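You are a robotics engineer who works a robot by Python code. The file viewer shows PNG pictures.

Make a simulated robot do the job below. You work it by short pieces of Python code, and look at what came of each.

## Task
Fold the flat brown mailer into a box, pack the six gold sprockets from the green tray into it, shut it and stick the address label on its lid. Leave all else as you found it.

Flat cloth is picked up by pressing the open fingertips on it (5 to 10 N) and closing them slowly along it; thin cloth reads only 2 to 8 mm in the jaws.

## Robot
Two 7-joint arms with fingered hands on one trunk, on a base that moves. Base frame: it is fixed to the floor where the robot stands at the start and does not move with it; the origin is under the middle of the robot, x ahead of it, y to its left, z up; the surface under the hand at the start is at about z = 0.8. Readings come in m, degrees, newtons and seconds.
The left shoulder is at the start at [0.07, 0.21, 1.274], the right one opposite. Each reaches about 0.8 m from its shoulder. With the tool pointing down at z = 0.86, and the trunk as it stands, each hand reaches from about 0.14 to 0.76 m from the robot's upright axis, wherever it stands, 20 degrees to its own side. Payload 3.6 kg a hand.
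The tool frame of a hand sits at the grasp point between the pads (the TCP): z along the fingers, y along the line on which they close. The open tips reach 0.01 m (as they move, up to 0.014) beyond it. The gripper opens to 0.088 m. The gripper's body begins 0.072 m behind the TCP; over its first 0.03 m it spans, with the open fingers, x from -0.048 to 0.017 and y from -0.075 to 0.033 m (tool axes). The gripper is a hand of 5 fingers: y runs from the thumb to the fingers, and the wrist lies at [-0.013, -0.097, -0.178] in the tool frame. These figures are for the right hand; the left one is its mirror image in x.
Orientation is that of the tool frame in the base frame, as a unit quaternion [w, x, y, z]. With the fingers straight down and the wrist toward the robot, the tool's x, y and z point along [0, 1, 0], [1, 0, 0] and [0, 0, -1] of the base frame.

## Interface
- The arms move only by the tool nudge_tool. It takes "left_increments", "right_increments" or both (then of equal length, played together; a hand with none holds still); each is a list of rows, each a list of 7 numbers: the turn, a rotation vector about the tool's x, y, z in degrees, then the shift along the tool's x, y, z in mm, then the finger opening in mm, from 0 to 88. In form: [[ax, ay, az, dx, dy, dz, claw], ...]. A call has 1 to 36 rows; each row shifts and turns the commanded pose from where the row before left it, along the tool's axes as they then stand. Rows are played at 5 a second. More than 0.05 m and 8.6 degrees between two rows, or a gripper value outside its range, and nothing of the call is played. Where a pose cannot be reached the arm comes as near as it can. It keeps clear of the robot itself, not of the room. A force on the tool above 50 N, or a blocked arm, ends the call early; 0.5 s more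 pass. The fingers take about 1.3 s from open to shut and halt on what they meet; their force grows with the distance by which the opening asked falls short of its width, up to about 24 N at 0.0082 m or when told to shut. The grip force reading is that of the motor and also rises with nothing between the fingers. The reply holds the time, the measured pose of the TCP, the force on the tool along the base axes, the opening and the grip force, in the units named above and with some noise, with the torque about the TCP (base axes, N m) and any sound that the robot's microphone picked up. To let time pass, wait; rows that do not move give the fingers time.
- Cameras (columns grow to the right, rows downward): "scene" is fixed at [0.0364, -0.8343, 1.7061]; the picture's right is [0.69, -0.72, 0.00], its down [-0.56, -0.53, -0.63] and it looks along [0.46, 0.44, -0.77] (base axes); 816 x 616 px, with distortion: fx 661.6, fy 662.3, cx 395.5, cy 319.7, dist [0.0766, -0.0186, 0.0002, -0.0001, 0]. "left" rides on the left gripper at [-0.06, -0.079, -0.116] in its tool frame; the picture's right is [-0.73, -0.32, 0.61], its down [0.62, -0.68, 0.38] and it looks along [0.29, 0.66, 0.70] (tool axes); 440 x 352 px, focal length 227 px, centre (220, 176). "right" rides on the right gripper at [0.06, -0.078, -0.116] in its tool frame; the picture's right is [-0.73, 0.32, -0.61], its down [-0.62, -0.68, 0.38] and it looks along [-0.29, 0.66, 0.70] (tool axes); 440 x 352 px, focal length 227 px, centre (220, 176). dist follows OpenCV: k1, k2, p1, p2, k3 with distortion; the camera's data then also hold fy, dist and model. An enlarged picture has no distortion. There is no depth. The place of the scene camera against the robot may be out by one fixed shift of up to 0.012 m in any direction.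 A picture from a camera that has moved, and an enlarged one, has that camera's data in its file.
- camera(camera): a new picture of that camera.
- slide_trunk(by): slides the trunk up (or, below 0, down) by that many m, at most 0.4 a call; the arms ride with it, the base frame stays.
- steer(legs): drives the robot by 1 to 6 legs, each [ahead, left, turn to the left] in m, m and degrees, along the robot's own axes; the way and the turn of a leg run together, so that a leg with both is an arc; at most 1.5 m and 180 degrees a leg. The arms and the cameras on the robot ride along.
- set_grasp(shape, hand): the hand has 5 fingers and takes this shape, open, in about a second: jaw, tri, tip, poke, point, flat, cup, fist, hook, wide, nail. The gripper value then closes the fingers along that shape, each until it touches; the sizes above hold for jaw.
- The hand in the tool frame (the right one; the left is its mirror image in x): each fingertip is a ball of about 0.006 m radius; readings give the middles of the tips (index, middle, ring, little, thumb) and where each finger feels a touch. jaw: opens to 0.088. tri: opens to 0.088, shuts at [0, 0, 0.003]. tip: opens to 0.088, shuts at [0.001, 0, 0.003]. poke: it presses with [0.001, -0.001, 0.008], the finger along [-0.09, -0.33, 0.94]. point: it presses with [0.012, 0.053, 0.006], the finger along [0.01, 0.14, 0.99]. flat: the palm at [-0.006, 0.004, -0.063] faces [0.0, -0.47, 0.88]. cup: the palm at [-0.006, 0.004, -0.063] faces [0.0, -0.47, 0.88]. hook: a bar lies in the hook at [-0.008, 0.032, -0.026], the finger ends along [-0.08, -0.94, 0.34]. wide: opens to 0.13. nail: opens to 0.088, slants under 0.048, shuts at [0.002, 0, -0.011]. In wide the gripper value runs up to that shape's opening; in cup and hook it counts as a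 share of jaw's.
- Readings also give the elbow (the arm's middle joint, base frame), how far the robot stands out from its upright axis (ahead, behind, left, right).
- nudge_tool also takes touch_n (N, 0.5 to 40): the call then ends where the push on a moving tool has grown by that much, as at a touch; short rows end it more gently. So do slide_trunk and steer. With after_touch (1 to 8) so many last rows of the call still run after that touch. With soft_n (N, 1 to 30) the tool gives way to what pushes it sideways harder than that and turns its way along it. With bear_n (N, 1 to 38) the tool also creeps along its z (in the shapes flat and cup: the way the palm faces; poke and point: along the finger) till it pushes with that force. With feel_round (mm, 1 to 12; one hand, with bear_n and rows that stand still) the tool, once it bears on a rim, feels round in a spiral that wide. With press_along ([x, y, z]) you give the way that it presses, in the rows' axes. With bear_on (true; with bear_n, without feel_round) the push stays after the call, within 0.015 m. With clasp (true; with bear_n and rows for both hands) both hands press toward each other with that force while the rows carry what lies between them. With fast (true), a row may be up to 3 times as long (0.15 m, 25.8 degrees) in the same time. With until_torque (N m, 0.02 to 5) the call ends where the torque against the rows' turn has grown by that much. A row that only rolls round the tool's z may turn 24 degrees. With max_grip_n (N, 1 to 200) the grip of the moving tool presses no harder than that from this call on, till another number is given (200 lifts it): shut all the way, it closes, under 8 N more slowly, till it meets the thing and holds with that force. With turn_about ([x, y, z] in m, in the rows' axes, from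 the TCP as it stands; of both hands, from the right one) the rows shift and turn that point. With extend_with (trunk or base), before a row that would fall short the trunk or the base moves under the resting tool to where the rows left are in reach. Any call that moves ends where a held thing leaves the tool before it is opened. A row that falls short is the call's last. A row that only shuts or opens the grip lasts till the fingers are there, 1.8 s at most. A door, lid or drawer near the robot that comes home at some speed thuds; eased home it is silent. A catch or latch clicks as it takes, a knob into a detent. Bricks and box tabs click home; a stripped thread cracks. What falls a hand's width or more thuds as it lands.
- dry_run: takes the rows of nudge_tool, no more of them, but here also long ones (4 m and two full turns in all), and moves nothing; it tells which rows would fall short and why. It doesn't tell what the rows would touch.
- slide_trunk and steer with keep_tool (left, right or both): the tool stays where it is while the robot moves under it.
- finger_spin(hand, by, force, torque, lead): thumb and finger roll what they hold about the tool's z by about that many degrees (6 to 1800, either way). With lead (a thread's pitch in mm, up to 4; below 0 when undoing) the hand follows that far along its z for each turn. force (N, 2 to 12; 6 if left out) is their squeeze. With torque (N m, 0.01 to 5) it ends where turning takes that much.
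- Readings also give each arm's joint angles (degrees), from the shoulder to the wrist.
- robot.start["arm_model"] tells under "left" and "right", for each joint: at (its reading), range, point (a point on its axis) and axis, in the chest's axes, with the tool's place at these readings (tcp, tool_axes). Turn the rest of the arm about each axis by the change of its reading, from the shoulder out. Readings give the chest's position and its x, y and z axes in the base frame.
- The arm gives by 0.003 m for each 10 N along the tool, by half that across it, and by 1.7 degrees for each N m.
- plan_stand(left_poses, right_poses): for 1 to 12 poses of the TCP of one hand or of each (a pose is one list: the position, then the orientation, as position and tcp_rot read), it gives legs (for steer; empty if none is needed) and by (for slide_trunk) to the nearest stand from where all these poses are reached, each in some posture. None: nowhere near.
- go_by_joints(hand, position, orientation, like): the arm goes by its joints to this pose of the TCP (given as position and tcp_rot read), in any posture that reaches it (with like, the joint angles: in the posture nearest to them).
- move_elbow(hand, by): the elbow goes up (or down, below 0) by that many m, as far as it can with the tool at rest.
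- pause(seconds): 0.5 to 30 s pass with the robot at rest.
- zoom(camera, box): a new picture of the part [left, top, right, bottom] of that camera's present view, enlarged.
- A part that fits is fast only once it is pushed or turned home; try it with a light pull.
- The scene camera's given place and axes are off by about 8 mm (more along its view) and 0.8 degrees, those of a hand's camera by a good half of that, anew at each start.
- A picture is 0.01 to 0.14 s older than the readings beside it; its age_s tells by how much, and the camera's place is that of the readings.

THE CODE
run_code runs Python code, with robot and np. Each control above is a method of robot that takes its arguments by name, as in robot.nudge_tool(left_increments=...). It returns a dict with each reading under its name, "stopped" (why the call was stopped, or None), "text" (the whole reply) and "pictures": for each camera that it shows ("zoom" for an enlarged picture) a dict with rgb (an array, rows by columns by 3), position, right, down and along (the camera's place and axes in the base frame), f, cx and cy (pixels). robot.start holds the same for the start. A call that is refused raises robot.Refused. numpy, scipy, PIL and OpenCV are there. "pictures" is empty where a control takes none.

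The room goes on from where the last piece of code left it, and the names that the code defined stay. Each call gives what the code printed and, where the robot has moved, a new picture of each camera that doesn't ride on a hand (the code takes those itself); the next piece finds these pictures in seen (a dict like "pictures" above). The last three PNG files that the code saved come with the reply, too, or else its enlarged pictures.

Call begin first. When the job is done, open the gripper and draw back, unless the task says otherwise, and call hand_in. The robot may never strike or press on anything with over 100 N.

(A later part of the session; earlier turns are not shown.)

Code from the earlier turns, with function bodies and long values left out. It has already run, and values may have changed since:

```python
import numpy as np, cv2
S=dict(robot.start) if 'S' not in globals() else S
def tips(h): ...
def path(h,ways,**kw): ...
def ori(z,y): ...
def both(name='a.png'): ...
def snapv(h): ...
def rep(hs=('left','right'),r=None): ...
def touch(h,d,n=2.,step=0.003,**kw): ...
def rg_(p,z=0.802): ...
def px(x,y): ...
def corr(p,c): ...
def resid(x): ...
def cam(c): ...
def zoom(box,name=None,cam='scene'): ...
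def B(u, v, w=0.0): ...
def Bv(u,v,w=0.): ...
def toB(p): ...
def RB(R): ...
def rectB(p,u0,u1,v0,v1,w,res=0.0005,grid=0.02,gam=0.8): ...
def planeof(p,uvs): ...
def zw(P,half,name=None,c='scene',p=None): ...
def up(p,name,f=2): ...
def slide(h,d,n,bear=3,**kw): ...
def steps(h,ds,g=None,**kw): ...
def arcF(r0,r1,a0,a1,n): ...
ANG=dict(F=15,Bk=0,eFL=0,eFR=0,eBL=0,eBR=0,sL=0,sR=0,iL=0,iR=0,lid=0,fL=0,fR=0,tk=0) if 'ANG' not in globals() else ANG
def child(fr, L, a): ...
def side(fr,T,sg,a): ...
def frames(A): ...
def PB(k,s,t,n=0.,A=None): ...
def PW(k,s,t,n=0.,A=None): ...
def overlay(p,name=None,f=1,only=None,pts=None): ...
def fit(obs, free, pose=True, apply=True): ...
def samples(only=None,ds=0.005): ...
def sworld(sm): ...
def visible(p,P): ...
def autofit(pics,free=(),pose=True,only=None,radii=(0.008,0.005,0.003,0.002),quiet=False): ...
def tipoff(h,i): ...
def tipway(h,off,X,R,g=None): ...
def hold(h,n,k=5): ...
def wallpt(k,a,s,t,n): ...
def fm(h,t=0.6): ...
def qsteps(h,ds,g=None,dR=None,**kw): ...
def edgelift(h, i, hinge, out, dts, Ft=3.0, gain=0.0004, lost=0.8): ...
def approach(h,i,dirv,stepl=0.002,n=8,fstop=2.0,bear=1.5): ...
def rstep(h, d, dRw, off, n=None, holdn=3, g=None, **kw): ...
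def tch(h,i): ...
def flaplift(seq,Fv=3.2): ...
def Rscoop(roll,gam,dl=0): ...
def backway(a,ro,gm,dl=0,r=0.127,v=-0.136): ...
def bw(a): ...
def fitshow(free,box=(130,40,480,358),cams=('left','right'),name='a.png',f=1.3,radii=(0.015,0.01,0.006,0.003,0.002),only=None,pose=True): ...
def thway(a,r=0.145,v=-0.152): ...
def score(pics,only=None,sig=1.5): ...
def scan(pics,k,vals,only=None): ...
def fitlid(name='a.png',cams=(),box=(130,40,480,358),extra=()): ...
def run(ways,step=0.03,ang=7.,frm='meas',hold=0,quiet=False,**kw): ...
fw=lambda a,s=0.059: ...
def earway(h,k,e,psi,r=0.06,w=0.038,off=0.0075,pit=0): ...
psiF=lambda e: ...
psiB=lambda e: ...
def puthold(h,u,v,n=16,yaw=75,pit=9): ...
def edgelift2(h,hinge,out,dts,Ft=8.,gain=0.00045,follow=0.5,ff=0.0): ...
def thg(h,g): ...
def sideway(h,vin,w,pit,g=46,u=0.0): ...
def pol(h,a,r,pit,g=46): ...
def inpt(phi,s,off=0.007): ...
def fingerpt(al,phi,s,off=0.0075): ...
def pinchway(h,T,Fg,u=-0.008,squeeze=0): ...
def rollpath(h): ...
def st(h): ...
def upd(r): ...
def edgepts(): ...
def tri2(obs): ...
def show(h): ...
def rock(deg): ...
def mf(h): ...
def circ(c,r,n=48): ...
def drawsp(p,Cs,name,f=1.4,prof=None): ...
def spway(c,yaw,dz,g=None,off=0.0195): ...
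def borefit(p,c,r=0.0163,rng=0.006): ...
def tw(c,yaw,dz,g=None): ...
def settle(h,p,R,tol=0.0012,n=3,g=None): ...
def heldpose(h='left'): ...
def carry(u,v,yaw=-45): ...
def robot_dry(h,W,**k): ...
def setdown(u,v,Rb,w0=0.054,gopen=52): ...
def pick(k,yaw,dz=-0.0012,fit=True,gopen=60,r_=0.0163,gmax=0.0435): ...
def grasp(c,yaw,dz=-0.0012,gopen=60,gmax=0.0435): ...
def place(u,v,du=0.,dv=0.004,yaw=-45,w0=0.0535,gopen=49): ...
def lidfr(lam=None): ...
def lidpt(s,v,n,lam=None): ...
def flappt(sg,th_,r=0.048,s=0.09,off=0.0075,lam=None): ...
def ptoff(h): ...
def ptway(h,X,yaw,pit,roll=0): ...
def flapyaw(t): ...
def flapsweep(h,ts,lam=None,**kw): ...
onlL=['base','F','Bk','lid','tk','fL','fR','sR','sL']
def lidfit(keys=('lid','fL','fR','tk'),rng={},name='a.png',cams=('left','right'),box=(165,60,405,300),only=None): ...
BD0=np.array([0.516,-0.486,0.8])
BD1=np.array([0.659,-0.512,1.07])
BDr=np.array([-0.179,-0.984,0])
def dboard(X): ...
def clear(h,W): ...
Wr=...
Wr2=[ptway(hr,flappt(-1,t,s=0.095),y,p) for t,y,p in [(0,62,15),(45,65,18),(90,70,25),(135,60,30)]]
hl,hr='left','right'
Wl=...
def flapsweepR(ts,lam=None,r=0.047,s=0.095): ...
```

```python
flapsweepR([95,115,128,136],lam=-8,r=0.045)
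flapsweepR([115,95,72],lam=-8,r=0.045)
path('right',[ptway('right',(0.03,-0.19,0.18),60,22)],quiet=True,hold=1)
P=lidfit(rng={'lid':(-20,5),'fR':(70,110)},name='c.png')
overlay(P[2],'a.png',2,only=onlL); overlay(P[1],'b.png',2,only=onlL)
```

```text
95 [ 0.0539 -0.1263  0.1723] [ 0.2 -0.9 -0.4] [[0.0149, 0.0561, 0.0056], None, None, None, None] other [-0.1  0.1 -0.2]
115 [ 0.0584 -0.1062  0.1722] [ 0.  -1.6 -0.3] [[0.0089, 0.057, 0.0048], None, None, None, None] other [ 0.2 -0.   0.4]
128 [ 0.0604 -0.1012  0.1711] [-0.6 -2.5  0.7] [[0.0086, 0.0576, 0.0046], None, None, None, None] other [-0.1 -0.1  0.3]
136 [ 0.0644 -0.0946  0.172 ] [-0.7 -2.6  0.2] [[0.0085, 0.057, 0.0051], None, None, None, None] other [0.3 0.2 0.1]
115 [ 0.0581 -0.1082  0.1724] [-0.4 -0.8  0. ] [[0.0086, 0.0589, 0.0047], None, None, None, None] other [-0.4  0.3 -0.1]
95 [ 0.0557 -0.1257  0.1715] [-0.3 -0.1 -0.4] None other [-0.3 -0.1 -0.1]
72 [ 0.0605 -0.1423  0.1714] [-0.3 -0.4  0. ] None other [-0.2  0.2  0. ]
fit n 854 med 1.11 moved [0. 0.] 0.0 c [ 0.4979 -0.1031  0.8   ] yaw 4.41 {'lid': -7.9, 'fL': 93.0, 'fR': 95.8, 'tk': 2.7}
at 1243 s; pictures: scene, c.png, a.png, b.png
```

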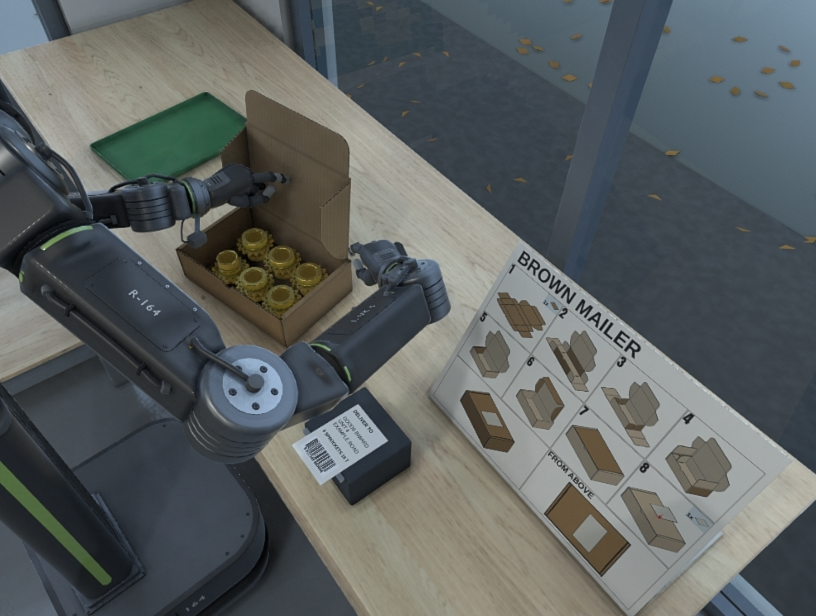

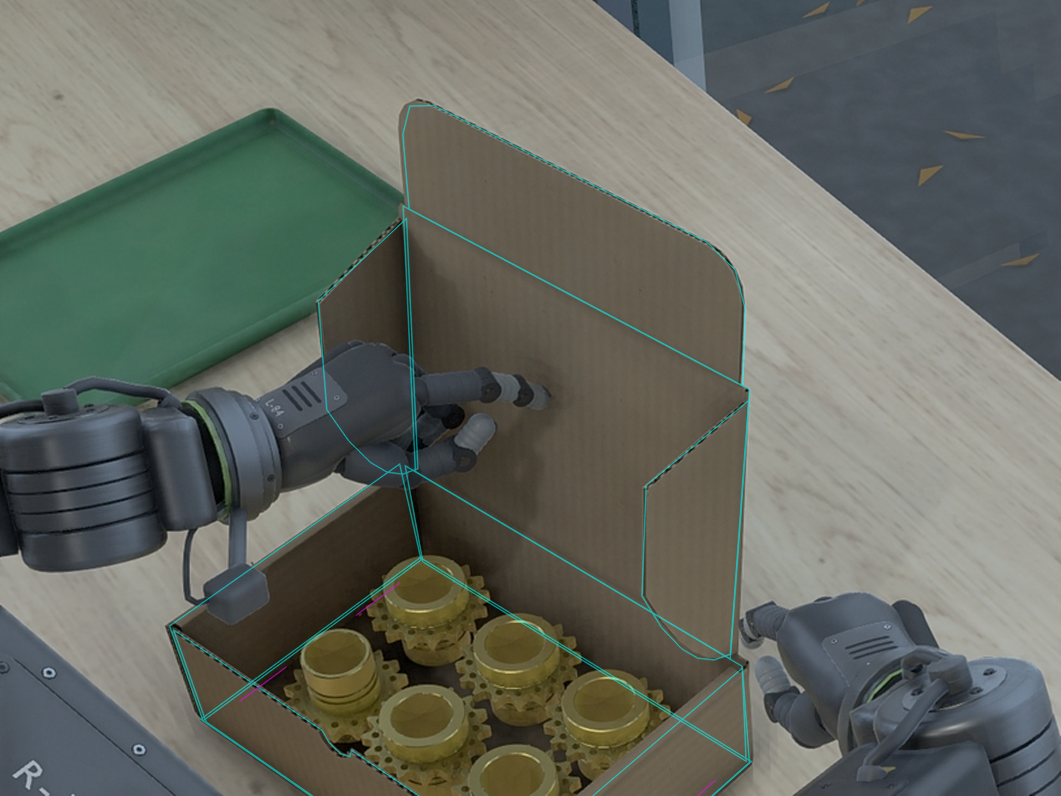

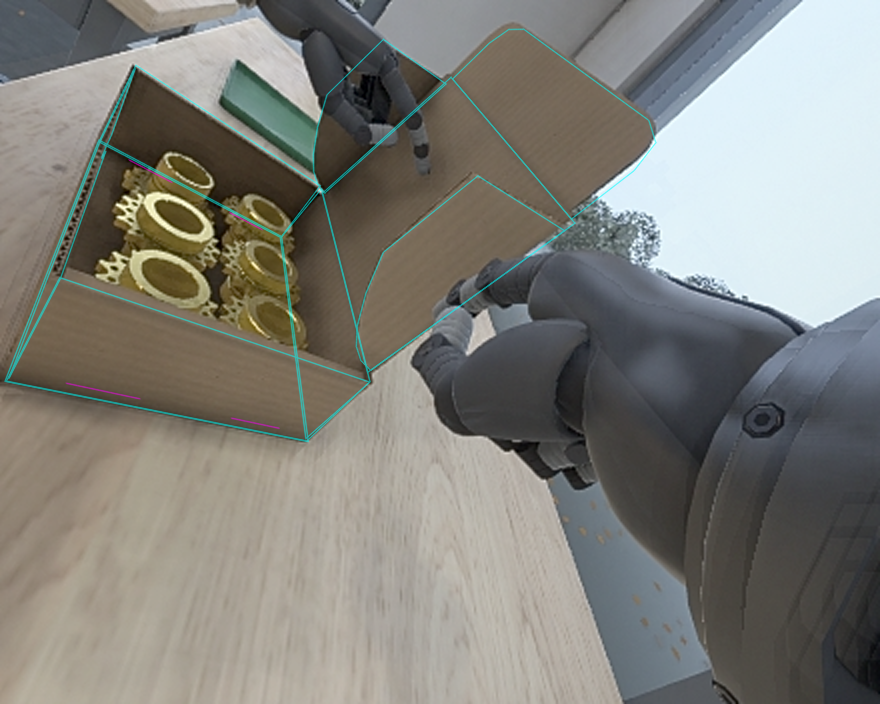

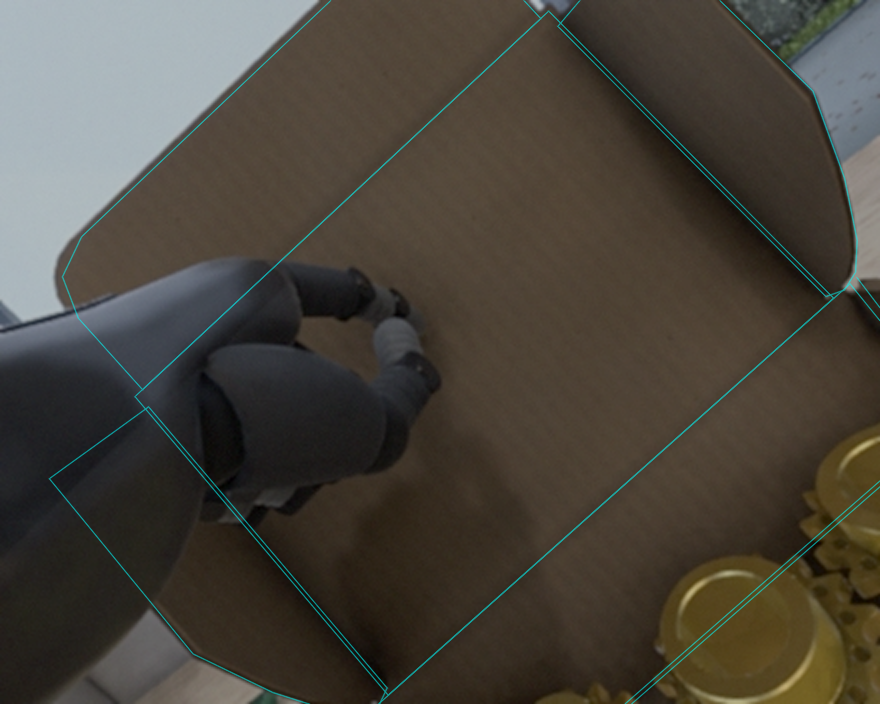

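```python
autofit(P,['lid','fL','fR','tk'],only=onlL,radii=(0.004,0.003,0.002),pose=True)
H0=np.array(PB('lid',0,0))
def tuckpt(tk,r=0.05,v=-0.085,off=0.0075,lam=None):
    t=np.radians(tk); return lidpt(0.165+r*np.cos(t)+off*np.sin(t),v,r*np.sin(t)-off*np.cos(t),lam)
hl,hr='left','right'
for pit,s in [(65,0.13),(55,0.122)]:
    print(pit,robot_dry(hl,[ptway(hl,lidpt(s,0.008,0.012),15,pit)])['text'][:250])
Wr=[ptway(hr,(0.06,-0.17,0.23),65,18),ptway(hr,tuckpt(0,r=0.055,v=-0.15,off=0.022),72,18),ptway(hr,tuckpt(0,off=0.02),72,18)]
Wr2=[ptway(hr,tuckpt(t,lam=-7),y,p) for t,y,p in [(0,72,18),(30,72,18),(60,72,15),(90,70,12),(112,65,10)]]
clear(hr,Wr+Wr2); print(robot_dry(hr,Wr+Wr2)['text'][:400])
```

```text
fit n 843 med 0.83 moved [ 0.5 -1.1] 0.39 c [ 0.4985 -0.1042  0.8   ] yaw 4.81 {'lid': -7.3, 'fL': 93.2, 'fR': 96.9, 'tk': 1.5}
65 every row is in reach
left fingertips at the last pose, as now bent (base frame): [[0.595, -0.087, 1.003], [0.531, -0.056, 0.97], [0.529, -0.044, 0.97], [0.527, -0.032, 0.971], [0.563, -0.084, 0.989]]
55 every row is in reach
left fingertips at the last pose, as now bent (base frame): [[0.593, -0.087, 0.995], [0.525, -0.056, 0.974], [0.523, -0.043, 0.975], [0.521, -0.031, 0.977], [0.559, -0.084, 0.986]]
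wrist [ 0.528 -0.463  1.151] dist [np.float64(0.162), np.float64(0.206), np.float64(0.161)]
wrist [ 0.635 -0.44   1.209] dist [np.float64(0.158), np.float64(0.175), np.float64(0.202)]
wrist [ 0.626 -0.375  1.204] dist [np.float64(0.194), np.float64(0.227), np.float64(0.259)]
wrist [ 0.606 -0.377  1.208] dist [np.float64(0.2), np.float64(0.236), np.float64(0.257)]
wrist [ 0.579 -0.379  1.208] dist [np.float64(0.207), np.float64(0.248), np.float64(0.256)]
wrist [ 0.558 -0.375  1.205] dist [np.float64(0.217), np.float64(0.261), np.float64(0.257)]
wrist [ 0.54  -0.368  1.193] dist [np.float64(0.223), np.float64(0.269), np.float64(0.256)]
wrist [ 0.524 -0.361  1.18 ] dist [np.float64(0.23), np.float64(0.279), np.float64(0.253)]
every row is in reach
right fingertips at the last pose, as now bent (base frame): [[0.561, -0.187, 1.029], [0.557, -0.255, 1.067], [0.568, -0.262, 1.071], [0.578, -0.266, 1.074], [0.548, -0.214, 1.047]]
at 1243 s; pictures: scene
```

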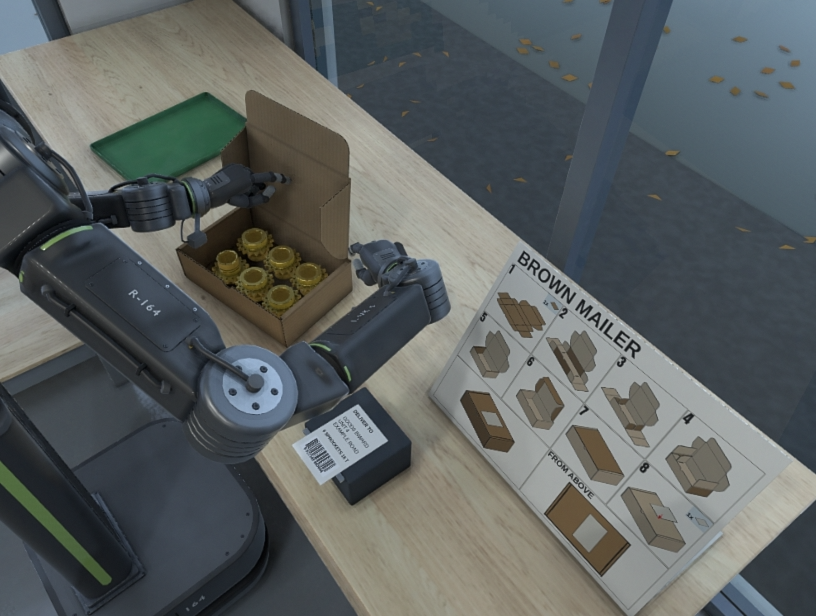

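```python
hl,hr='left','right'
path(hl,[ptway(hl,lidpt(0.118,0.008,0.02),15,50),ptway(hl,lidpt(0.128,0.008,0.011),15,62)],quiet=True,step=0.01,ang=4,hold=2); show(hl); print(S['left_joint angles'],S['left_elbow'])
path(hr,Wr,quiet=True,step=0.02,hold=2); show(hr); print(S['right_joint angles'])
def tucksweep(ts,lam,r=0.05):
    h='right'
    for t in ts:
        y=np.interp(t,[0,60,90,115],[72,72,70,65]); p=np.interp(t,[0,30,60,90,115],[18,18,15,12,10])
        path(h,[ptway(h,tuckpt(t,r=r,lam=lam),y,p)],quiet=True,hold=2,step=0.008,ang=4)
        print(t,toB(tips(h)[0]).round(4),mf(h).round(1),S[h+'_touch'] if h+'_touch' in S['text'] else None,'other',mf('left').round(1),toB(tips('left')[0]).round(4))
        if np.linalg.norm(mf(h))>12: print('force'); return False
    return True
tucksweep([0,12,24,36,48],lam=-7)
both('a.png'); zw(B(0.08,-0.04,0.23),90,'b.png')
```

```text
l tcp [0.0773 0.0249 0.1546] F [-0.2  0.2 -0.2] op 0.0807 gf 0.2 
   tips [[0.0974, 0.0079, 0.2009], [0.0353, 0.0441, 0.1722], [0.0343, 0.0578, 0.1715], [0.0652, 0.0137, 0.1885]] 
   touch None []
[2.0, 11.6, -55.3, 96.0, -95.6, -53.1, 100.2] [0.2371, 0.2294, 0.9921]
r tcp [ 0.1358 -0.1374  0.2631] F [0.3 0.4 0.4] op 0.0805 gf 0.1 
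   tips [[0.1397, -0.0872, 0.2792], [0.137, -0.1591, 0.307], [0.1483, -0.1665, 0.3114], [0.127, -0.1161, 0.2931]] 
   touch None []
[63.9, 46.5, -64.8, 77.7, -59.0, 64.5, 112.1]
0 [ 0.1224 -0.0882  0.2845] [ 2.4 -0.7 -0.1] [None, None, None, None, [0.0185, 0.0263, -0.0169]] other [-4.2  1.3  0.2] [0.0958 0.0072 0.201 ]
12 [ 0.1097 -0.0866  0.2875] [ 4.6 -2.9  0.2] [None, None, None, None, [0.0202, 0.0295, -0.0192]] other [-7.7  2.3 -0.7] [0.094  0.0085 0.2014]
24 [ 0.1027 -0.0832  0.2883] [ 3.8 -0.8  2. ] [[0.0157, 0.0481, -0.0177], None, None, None, [0.0115, 0.0313, -0.0169]] other [-6.8  1.3 -1.3] [0.0956 0.0086 0.2011]
36 [ 0.0924 -0.0849  0.286 ] [5.9 0.7 2.9] [[0.0138, 0.0542, 0.0009], None, None, None, [0.0117, 0.0308, -0.0166]] other [-9.2  0.8 -0.2] [0.0937 0.008  0.201 ]
48 [ 0.0746 -0.085   0.2783] [5.6 0.7 4.9] [[0.0204, 0.0515, 0.0044], None, None, None, None] other [-8.4 -0.4 -0.5] [0.0979 0.0068 0.2017]
at 1255 s; pictures: scene, a.png, b.png
```

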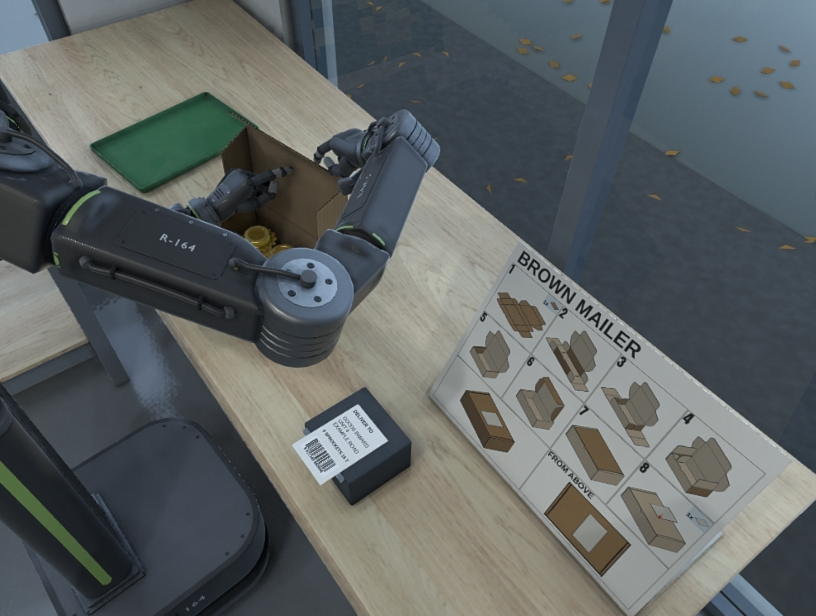

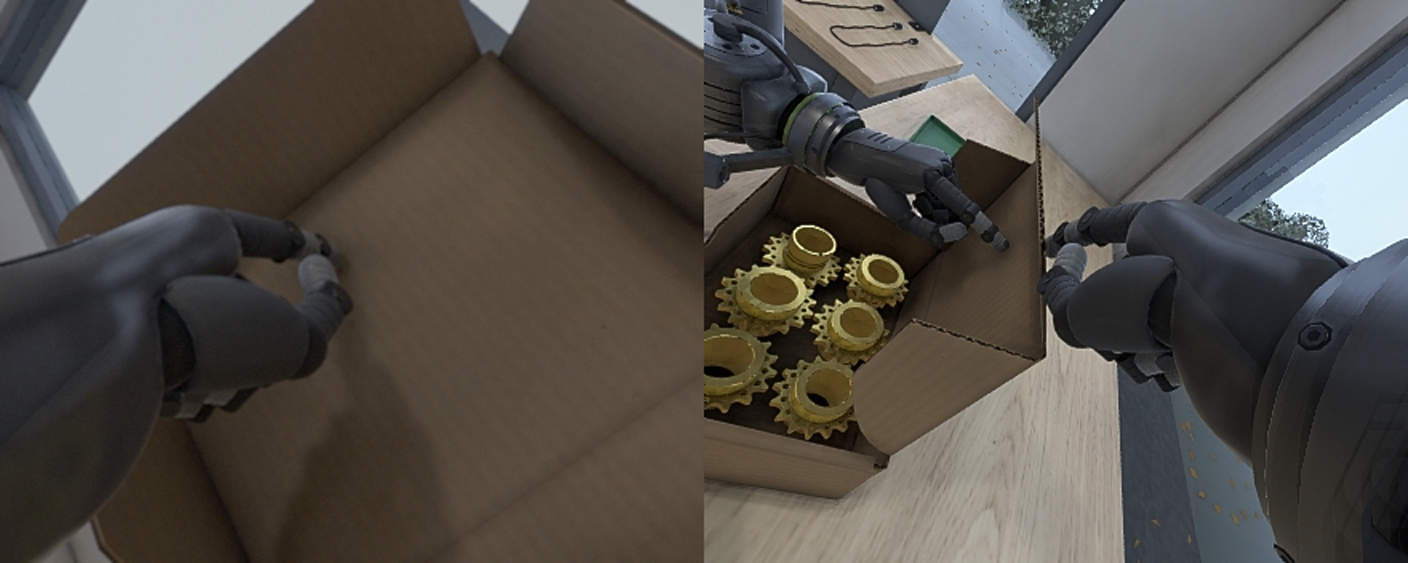

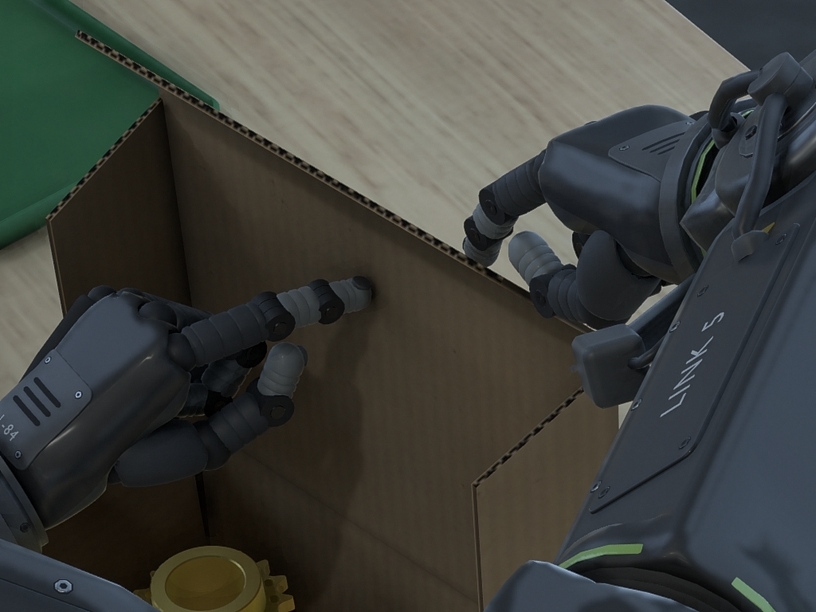

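```python
tucksweep([60,72,84,96,106],lam=-7.5)
P=[zoom((165,60,405,300)),cam('right')]
scan(P,'lid',np.arange(-16,2,1.),only=['lid','fL','fR']); scan(P,'tk',np.arange(85,125,1.5),only=['tk']); print(ANG['lid'],ANG['tk'])
overlay(P[0],'a.png',1.3,only=onlL); overlay(P[1],'b.png',2,only=onlL)
```

```text
60 [ 0.0741 -0.0853  0.2712] [2.4 1.5 6.1] [[0.0152, 0.0518, 0.0034], None, None, None, None] other [-4.3 -1.5 -0.4] [0.096  0.0081 0.2037]
72 [ 0.0681 -0.0859  0.264 ] [2.7 1.  6. ] [[0.0131, 0.0539, 0.0029], None, None, None, None] other [-4.6 -0.3  0.7] [0.0976 0.0081 0.2023]
84 [ 0.0627 -0.0855  0.2548] [2.9 1.  5. ] [[0.0132, 0.0519, 0.005], None, None, None, None] other [-5.   1.4  1.1] [0.0965 0.0082 0.2021]
96 [ 0.0586 -0.0874  0.2436] [2.8 1.2 5.2] [[0.0117, 0.0509, 0.004], None, None, None, None] other [-4.9  1.1  2. ] [0.0967 0.0084 0.2024]
106 [ 0.0563 -0.0857  0.2357] [1.8 0.2 5.5] [[0.0099, 0.0535, 0.004], None, None, None, None] other [-3.1  0.2  1.7] [0.0978 0.0084 0.2028]
-5.0 107.5
at 1261 s; pictures: scene, a.png, b.png
```

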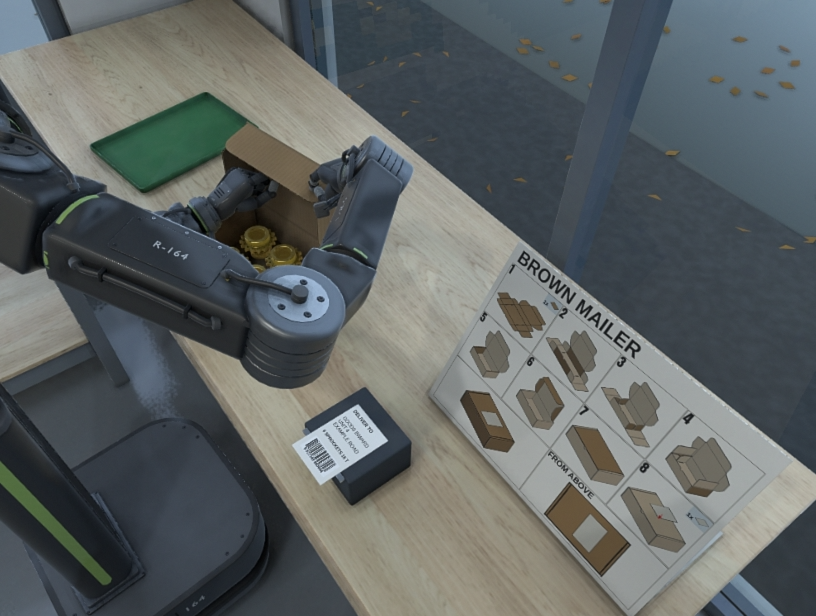

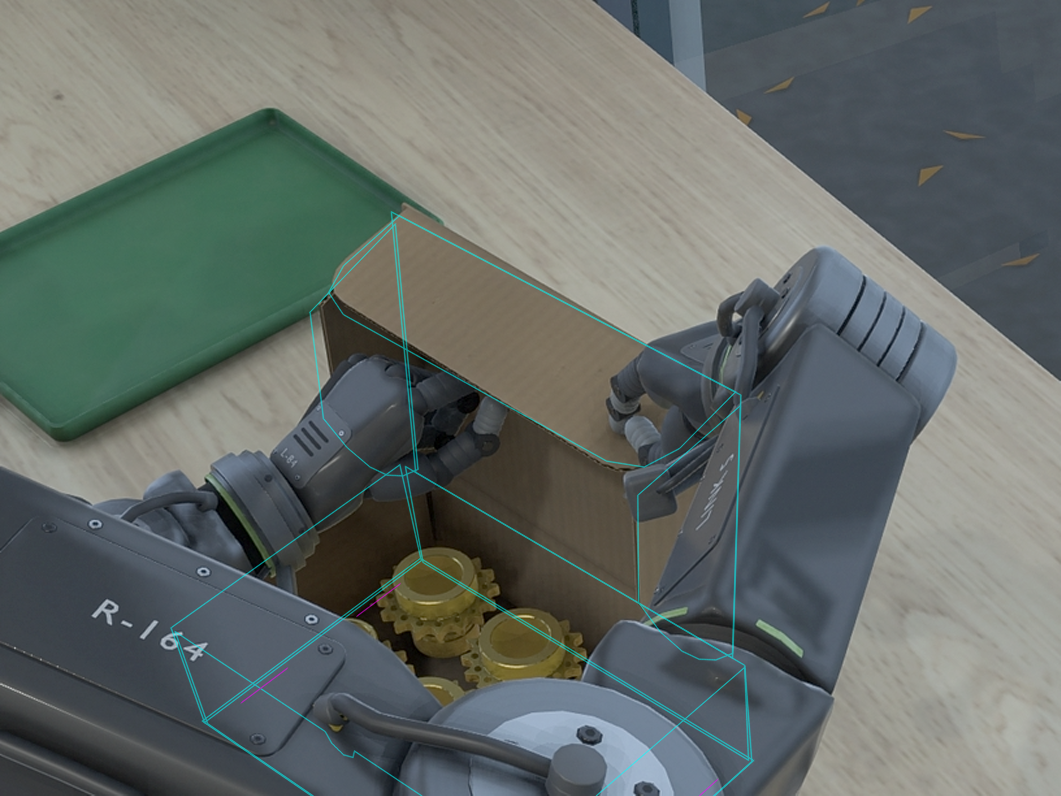

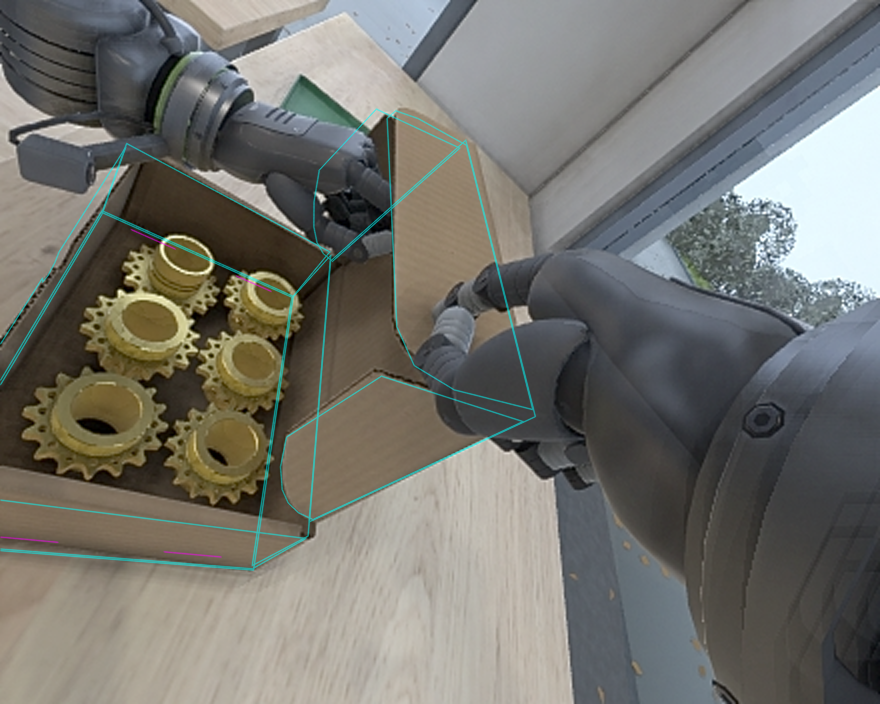

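```python
P=[zoom((165,60,405,300)),cam('right')]
autofit(P,['lid','tk','fL','fR'],only=onlL,radii=(0.012,0.008,0.005,0.003,0.002),pose=True)
H0=np.array(PB('lid',0,0))
overlay(P[0],'a.png',1.3,only=onlL); overlay(P[1],'b.png',2,only=onlL)
X=toB(tips('right')[0])-lidpt(0.165,0,0); es,en=lidfr(); print('finger r,ang',np.hypot(X@es,X@en),np.degrees(np.arctan2(X@en,X@es)))
```

```text
fit n 603 med 0.82 moved [4.4 2.2] -2.69 c [ 0.5026 -0.1016  0.8   ] yaw 2.11 {'lid': -4.6, 'tk': 109.2, 'fL': 92.0, 'fR': 97.3}
finger r,ang 0.05058326680293955 99.63443373068338
at 1261 s; pictures: a.png, b.png
```

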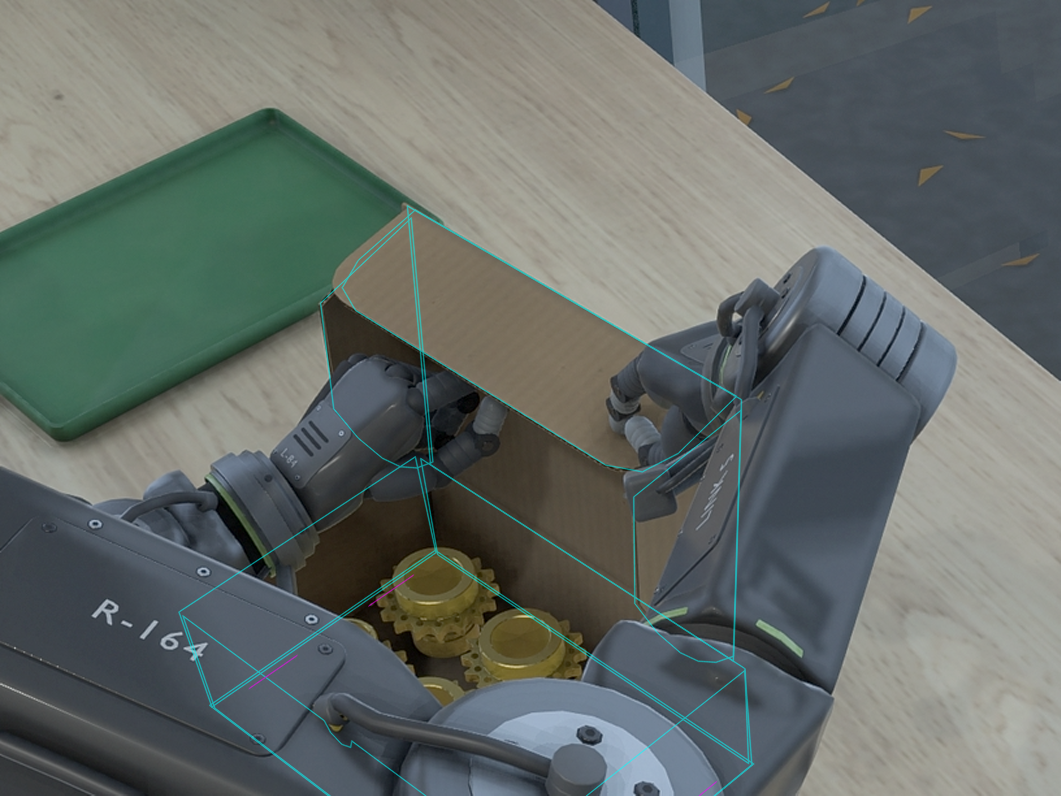

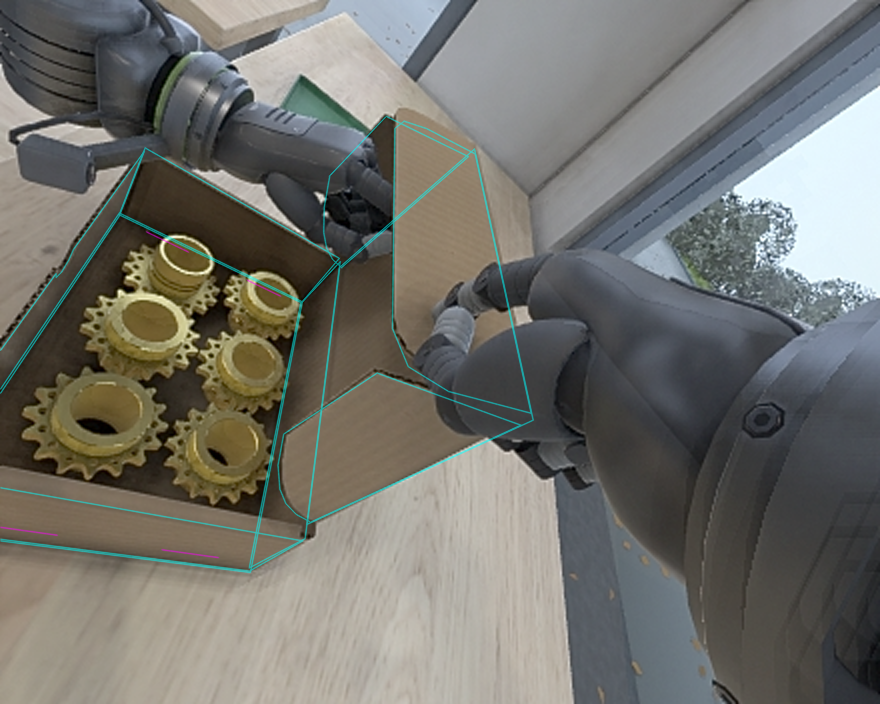

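```python
hl,hr='left','right'
tucksweep([92,76,60,45],lam=-6.5)
path(hr,[ptway(hr,tuckpt(45,v=-0.17,off=0.02,lam=-6.5),72,15)],quiet=True,hold=1)
path(hl,[ptway(hl,lidpt(0.12,0.008,0.05),15,58),ptway(hl,(-0.03,0.03,0.185),25,40),ptway(hl,(-0.08,0.07,0.17),35,30)],quiet=True,step=0.015,hold=2); show(hl); print(S['left_joint angles'],S['left_elbow'])
ANG['tk']=70
P=lidfit(rng={'lid':(-16,6),'tk':(50,95)},name=None)
autofit(P,['lid','tk','fL','fR'],only=onlL,radii=(0.004,0.003,0.002),pose=True)
overlay(P[0],'a.png',1.3,only=onlL); overlay(P[1],'b.png',2,only=onlL); overlay(P[2],'c.png',2,only=onlL)
```

```text
92 [ 0.0564 -0.0866  0.244 ] [1.2 0.5 2.3] [[0.0115, 0.0513, 0.0041], None, None, None, None] other [-2.   0.3  0.8] [0.0912 0.0098 0.2004]
76 [ 0.0647 -0.0874  0.2593] [-0.   0.3  0.9] [[0.0126, 0.0489, 0.0049], None, None, None, None] other [-0.   0.2 -0. ] [0.0929 0.0096 0.201 ]
60 [ 0.0683 -0.0859  0.2729] [ 0.2 -0.1  0.3] None other [-0.3  0.  -0.2] [0.0929 0.0095 0.201 ]
45 [ 0.0806 -0.0867  0.2809] [ 0.2  0.2 -0.5] None other [0.5 0.2 0. ] [0.0931 0.0096 0.2009]
l tcp [-0.1102  0.1079  0.1397] F [-0.1  0.2  0.2] op 0.0 gf 0.0 
   tips [[-0.0803, 0.0717, 0.1656], [-0.1294, 0.131, 0.179], [-0.1253, 0.1433, 0.1804], [-0.1093, 0.0904, 0.1731]] 
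   touch None []
[-18.7, 41.0, -57.6, 137.7, -50.5, -47.2, 61.4] [0.1635, 0.3892, 1.0588]
fit n 1371 med 1.37 moved [0. 0.] 0.0 c [ 0.5026 -0.1016  0.8   ] yaw 2.11 {'lid': -5.1, 'fL': 93.7, 'fR': 96.6, 'tk': 71.0}
fit n 1355 med 1.20 moved [-1.3  2.1] -0.11 c [ 0.5013 -0.0996  0.8   ] yaw 2.00 {'lid': -5.9, 'tk': 72.2, 'fL': 95.0, 'fR': 94.1}
at 1271 s; pictures: scene, a.png, b.png, c.png
```

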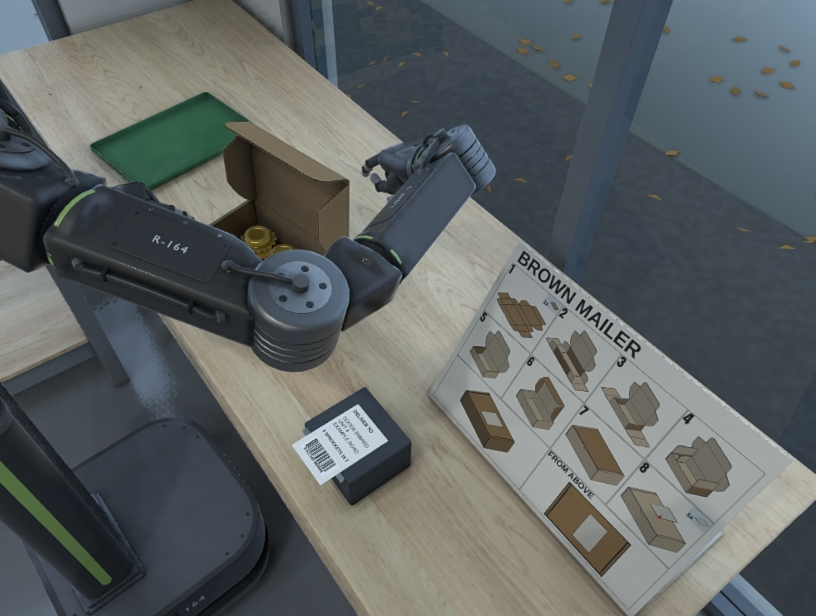

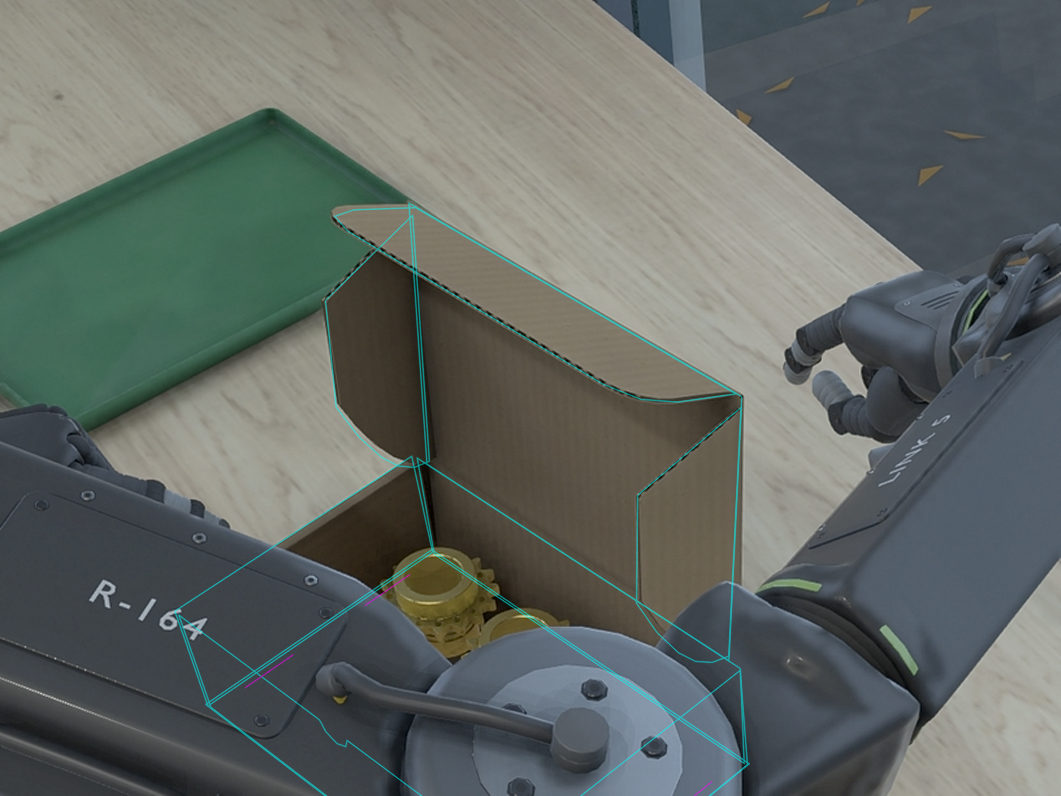

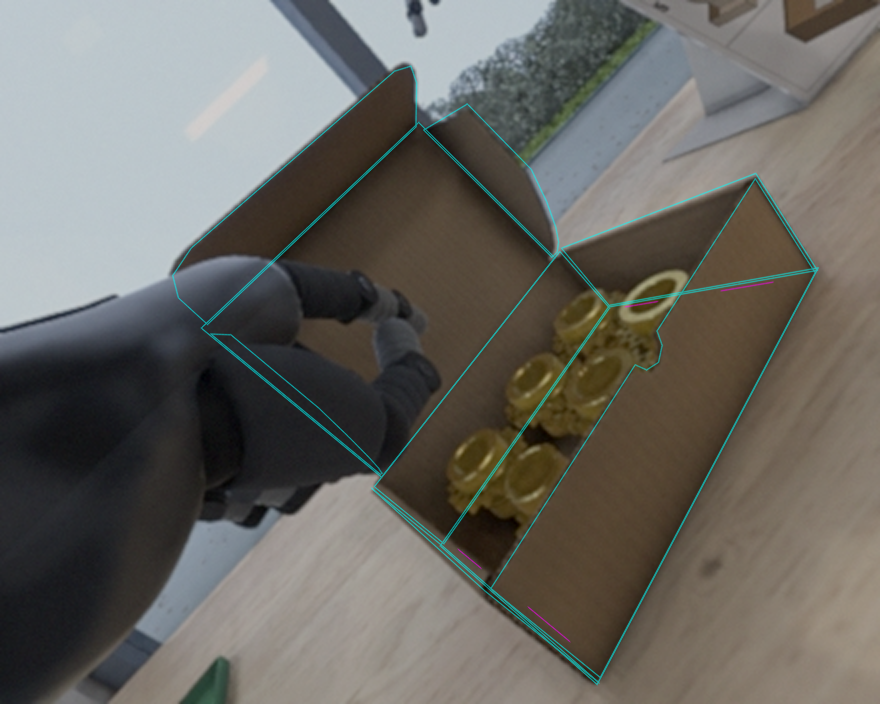

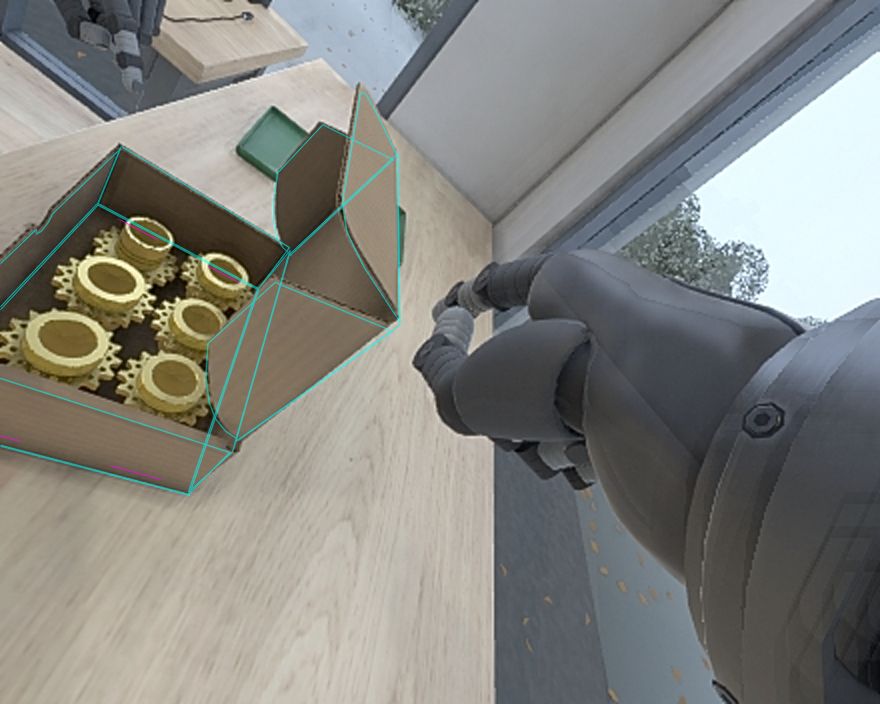

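```python
hl,hr='left','right'
H0=np.array(PB('lid',0,0))
def lidway(lam,s=0.138,v=-0.095,off=0.0075):
    y=np.interp(lam,[0,45,90],[74,70,60]); p=np.interp(lam,[0,45,90],[18,15,15])
    return ptway(hr,lidpt(s,v,-off,lam),y,p)
Wr=[ptway(hr,(0.135,-0.165,0.235),72,18),ptway(hr,lidpt(0.138,-0.15,-0.024),74,18),lidway(-8,off=0.022)]
Wc=[lidway(l) for l in (0,20,45,62,75,92)]
clear(hr,Wr+Wc[:2]); print(robot_dry(hr,Wr+Wc)['text'][:300])
path(hr,Wr,quiet=True,step=0.012,hold=2); show(hr)
def lidsweep(ls,fmax=7):
    for l in ls:
        path(hr,[lidway(l)],quiet=True,hold=2,step=0.008,ang=4)
        print(l,toB(tips(hr)[0]).round(4),mf(hr).round(1),S[hr+'_touch'] if hr+'_touch' in S['text'] else None)
        if np.linalg.norm(mf(hr))>fmax: print('force'); return False
    return True
lidsweep([-5,5,15,25,35,45])
ANG['lid']=47
P=lidfit(rng={'lid':(35,58)},name='a.png')
overlay(P[1],'b.png',2,only=onlL); overlay(P[2],'c.png',2,only=onlL)
```

```text
wrist [ 0.611 -0.457  1.156] dist [np.float64(0.112), np.float64(0.155), np.float64(0.166)]
wrist [ 0.613 -0.443  1.129] dist [np.float64(0.101), np.float64(0.154), np.float64(0.18)]
wrist [ 0.609 -0.388  1.129] dist [np.float64(0.146), np.float64(0.2), np.float64(0.234)]
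wrist [ 0.576 -0.389  1.133] dist [np.float64(0.161), np.float64(0.216), np.float64(0.232)]
wrist [ 0.523 -0.387  1.132] dist [np.float64(0.194), np.float64(0.247), np.float64(0.235)]
every row is in reach
right fingertips at the last pose, as now bent (base frame): [[0.454, -0.198, 0.873], [0.44, -0.267, 0.905], [0.45, -0.276, 0.909], [0.458, -0.282, 0.912], [0.437, -0.223, 0.888]]
r tcp [ 0.1266 -0.1475  0.1878] F [-0.  -0.  -0.2] op 0.0 gf 0.1 
   tips [[0.1287, -0.0963, 0.205], [0.1281, -0.1689, 0.2318], [0.1396, -0.1759, 0.2363], [0.1168, -0.1266, 0.2161]] 
   touch None []
-5 [ 0.1068 -0.0955  0.2119] [ 0.1 -0.6 -0.2] [None, None, None, None, [0.0195, 0.0289, -0.0189]]
5 [ 0.0814 -0.0952  0.2103] [ 0.7 -0.1 -0. ] [None, None, None, None, [0.0196, 0.0284, -0.0181]]
15 [ 0.0611 -0.0972  0.2096] [ 1.7 -0.5 -0.5] [None, None, None, None, [0.0191, 0.0288, -0.018]]
25 [ 0.0326 -0.0964  0.2022] [ 2.4 -1.9  0.3] [None, None, None, None, [0.0191, 0.0276, -0.0166]]
35 [ 0.0157 -0.0967  0.1901] [ 1.6 -1.2  1. ] [None, None, None, None, [0.0191, 0.0273, -0.0182]]
45 [-0.0031 -0.094   0.178 ] [ 6.  -3.4  5.8] [[0.0152, 0.0519, 0.0025], None, None, None, [0.0187, 0.0295, -0.0194]]
force
fit n 1187 med 1.21 moved [0. 0.] 0.0 c [ 0.5013 -0.0996  0.8   ] yaw 2.00 {'lid': 43.3, 'fL': 90.4, 'fR': 90.3, 'tk': 75.4}
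at 1284 s; pictures: scene, a.png, b.png, c.png
```

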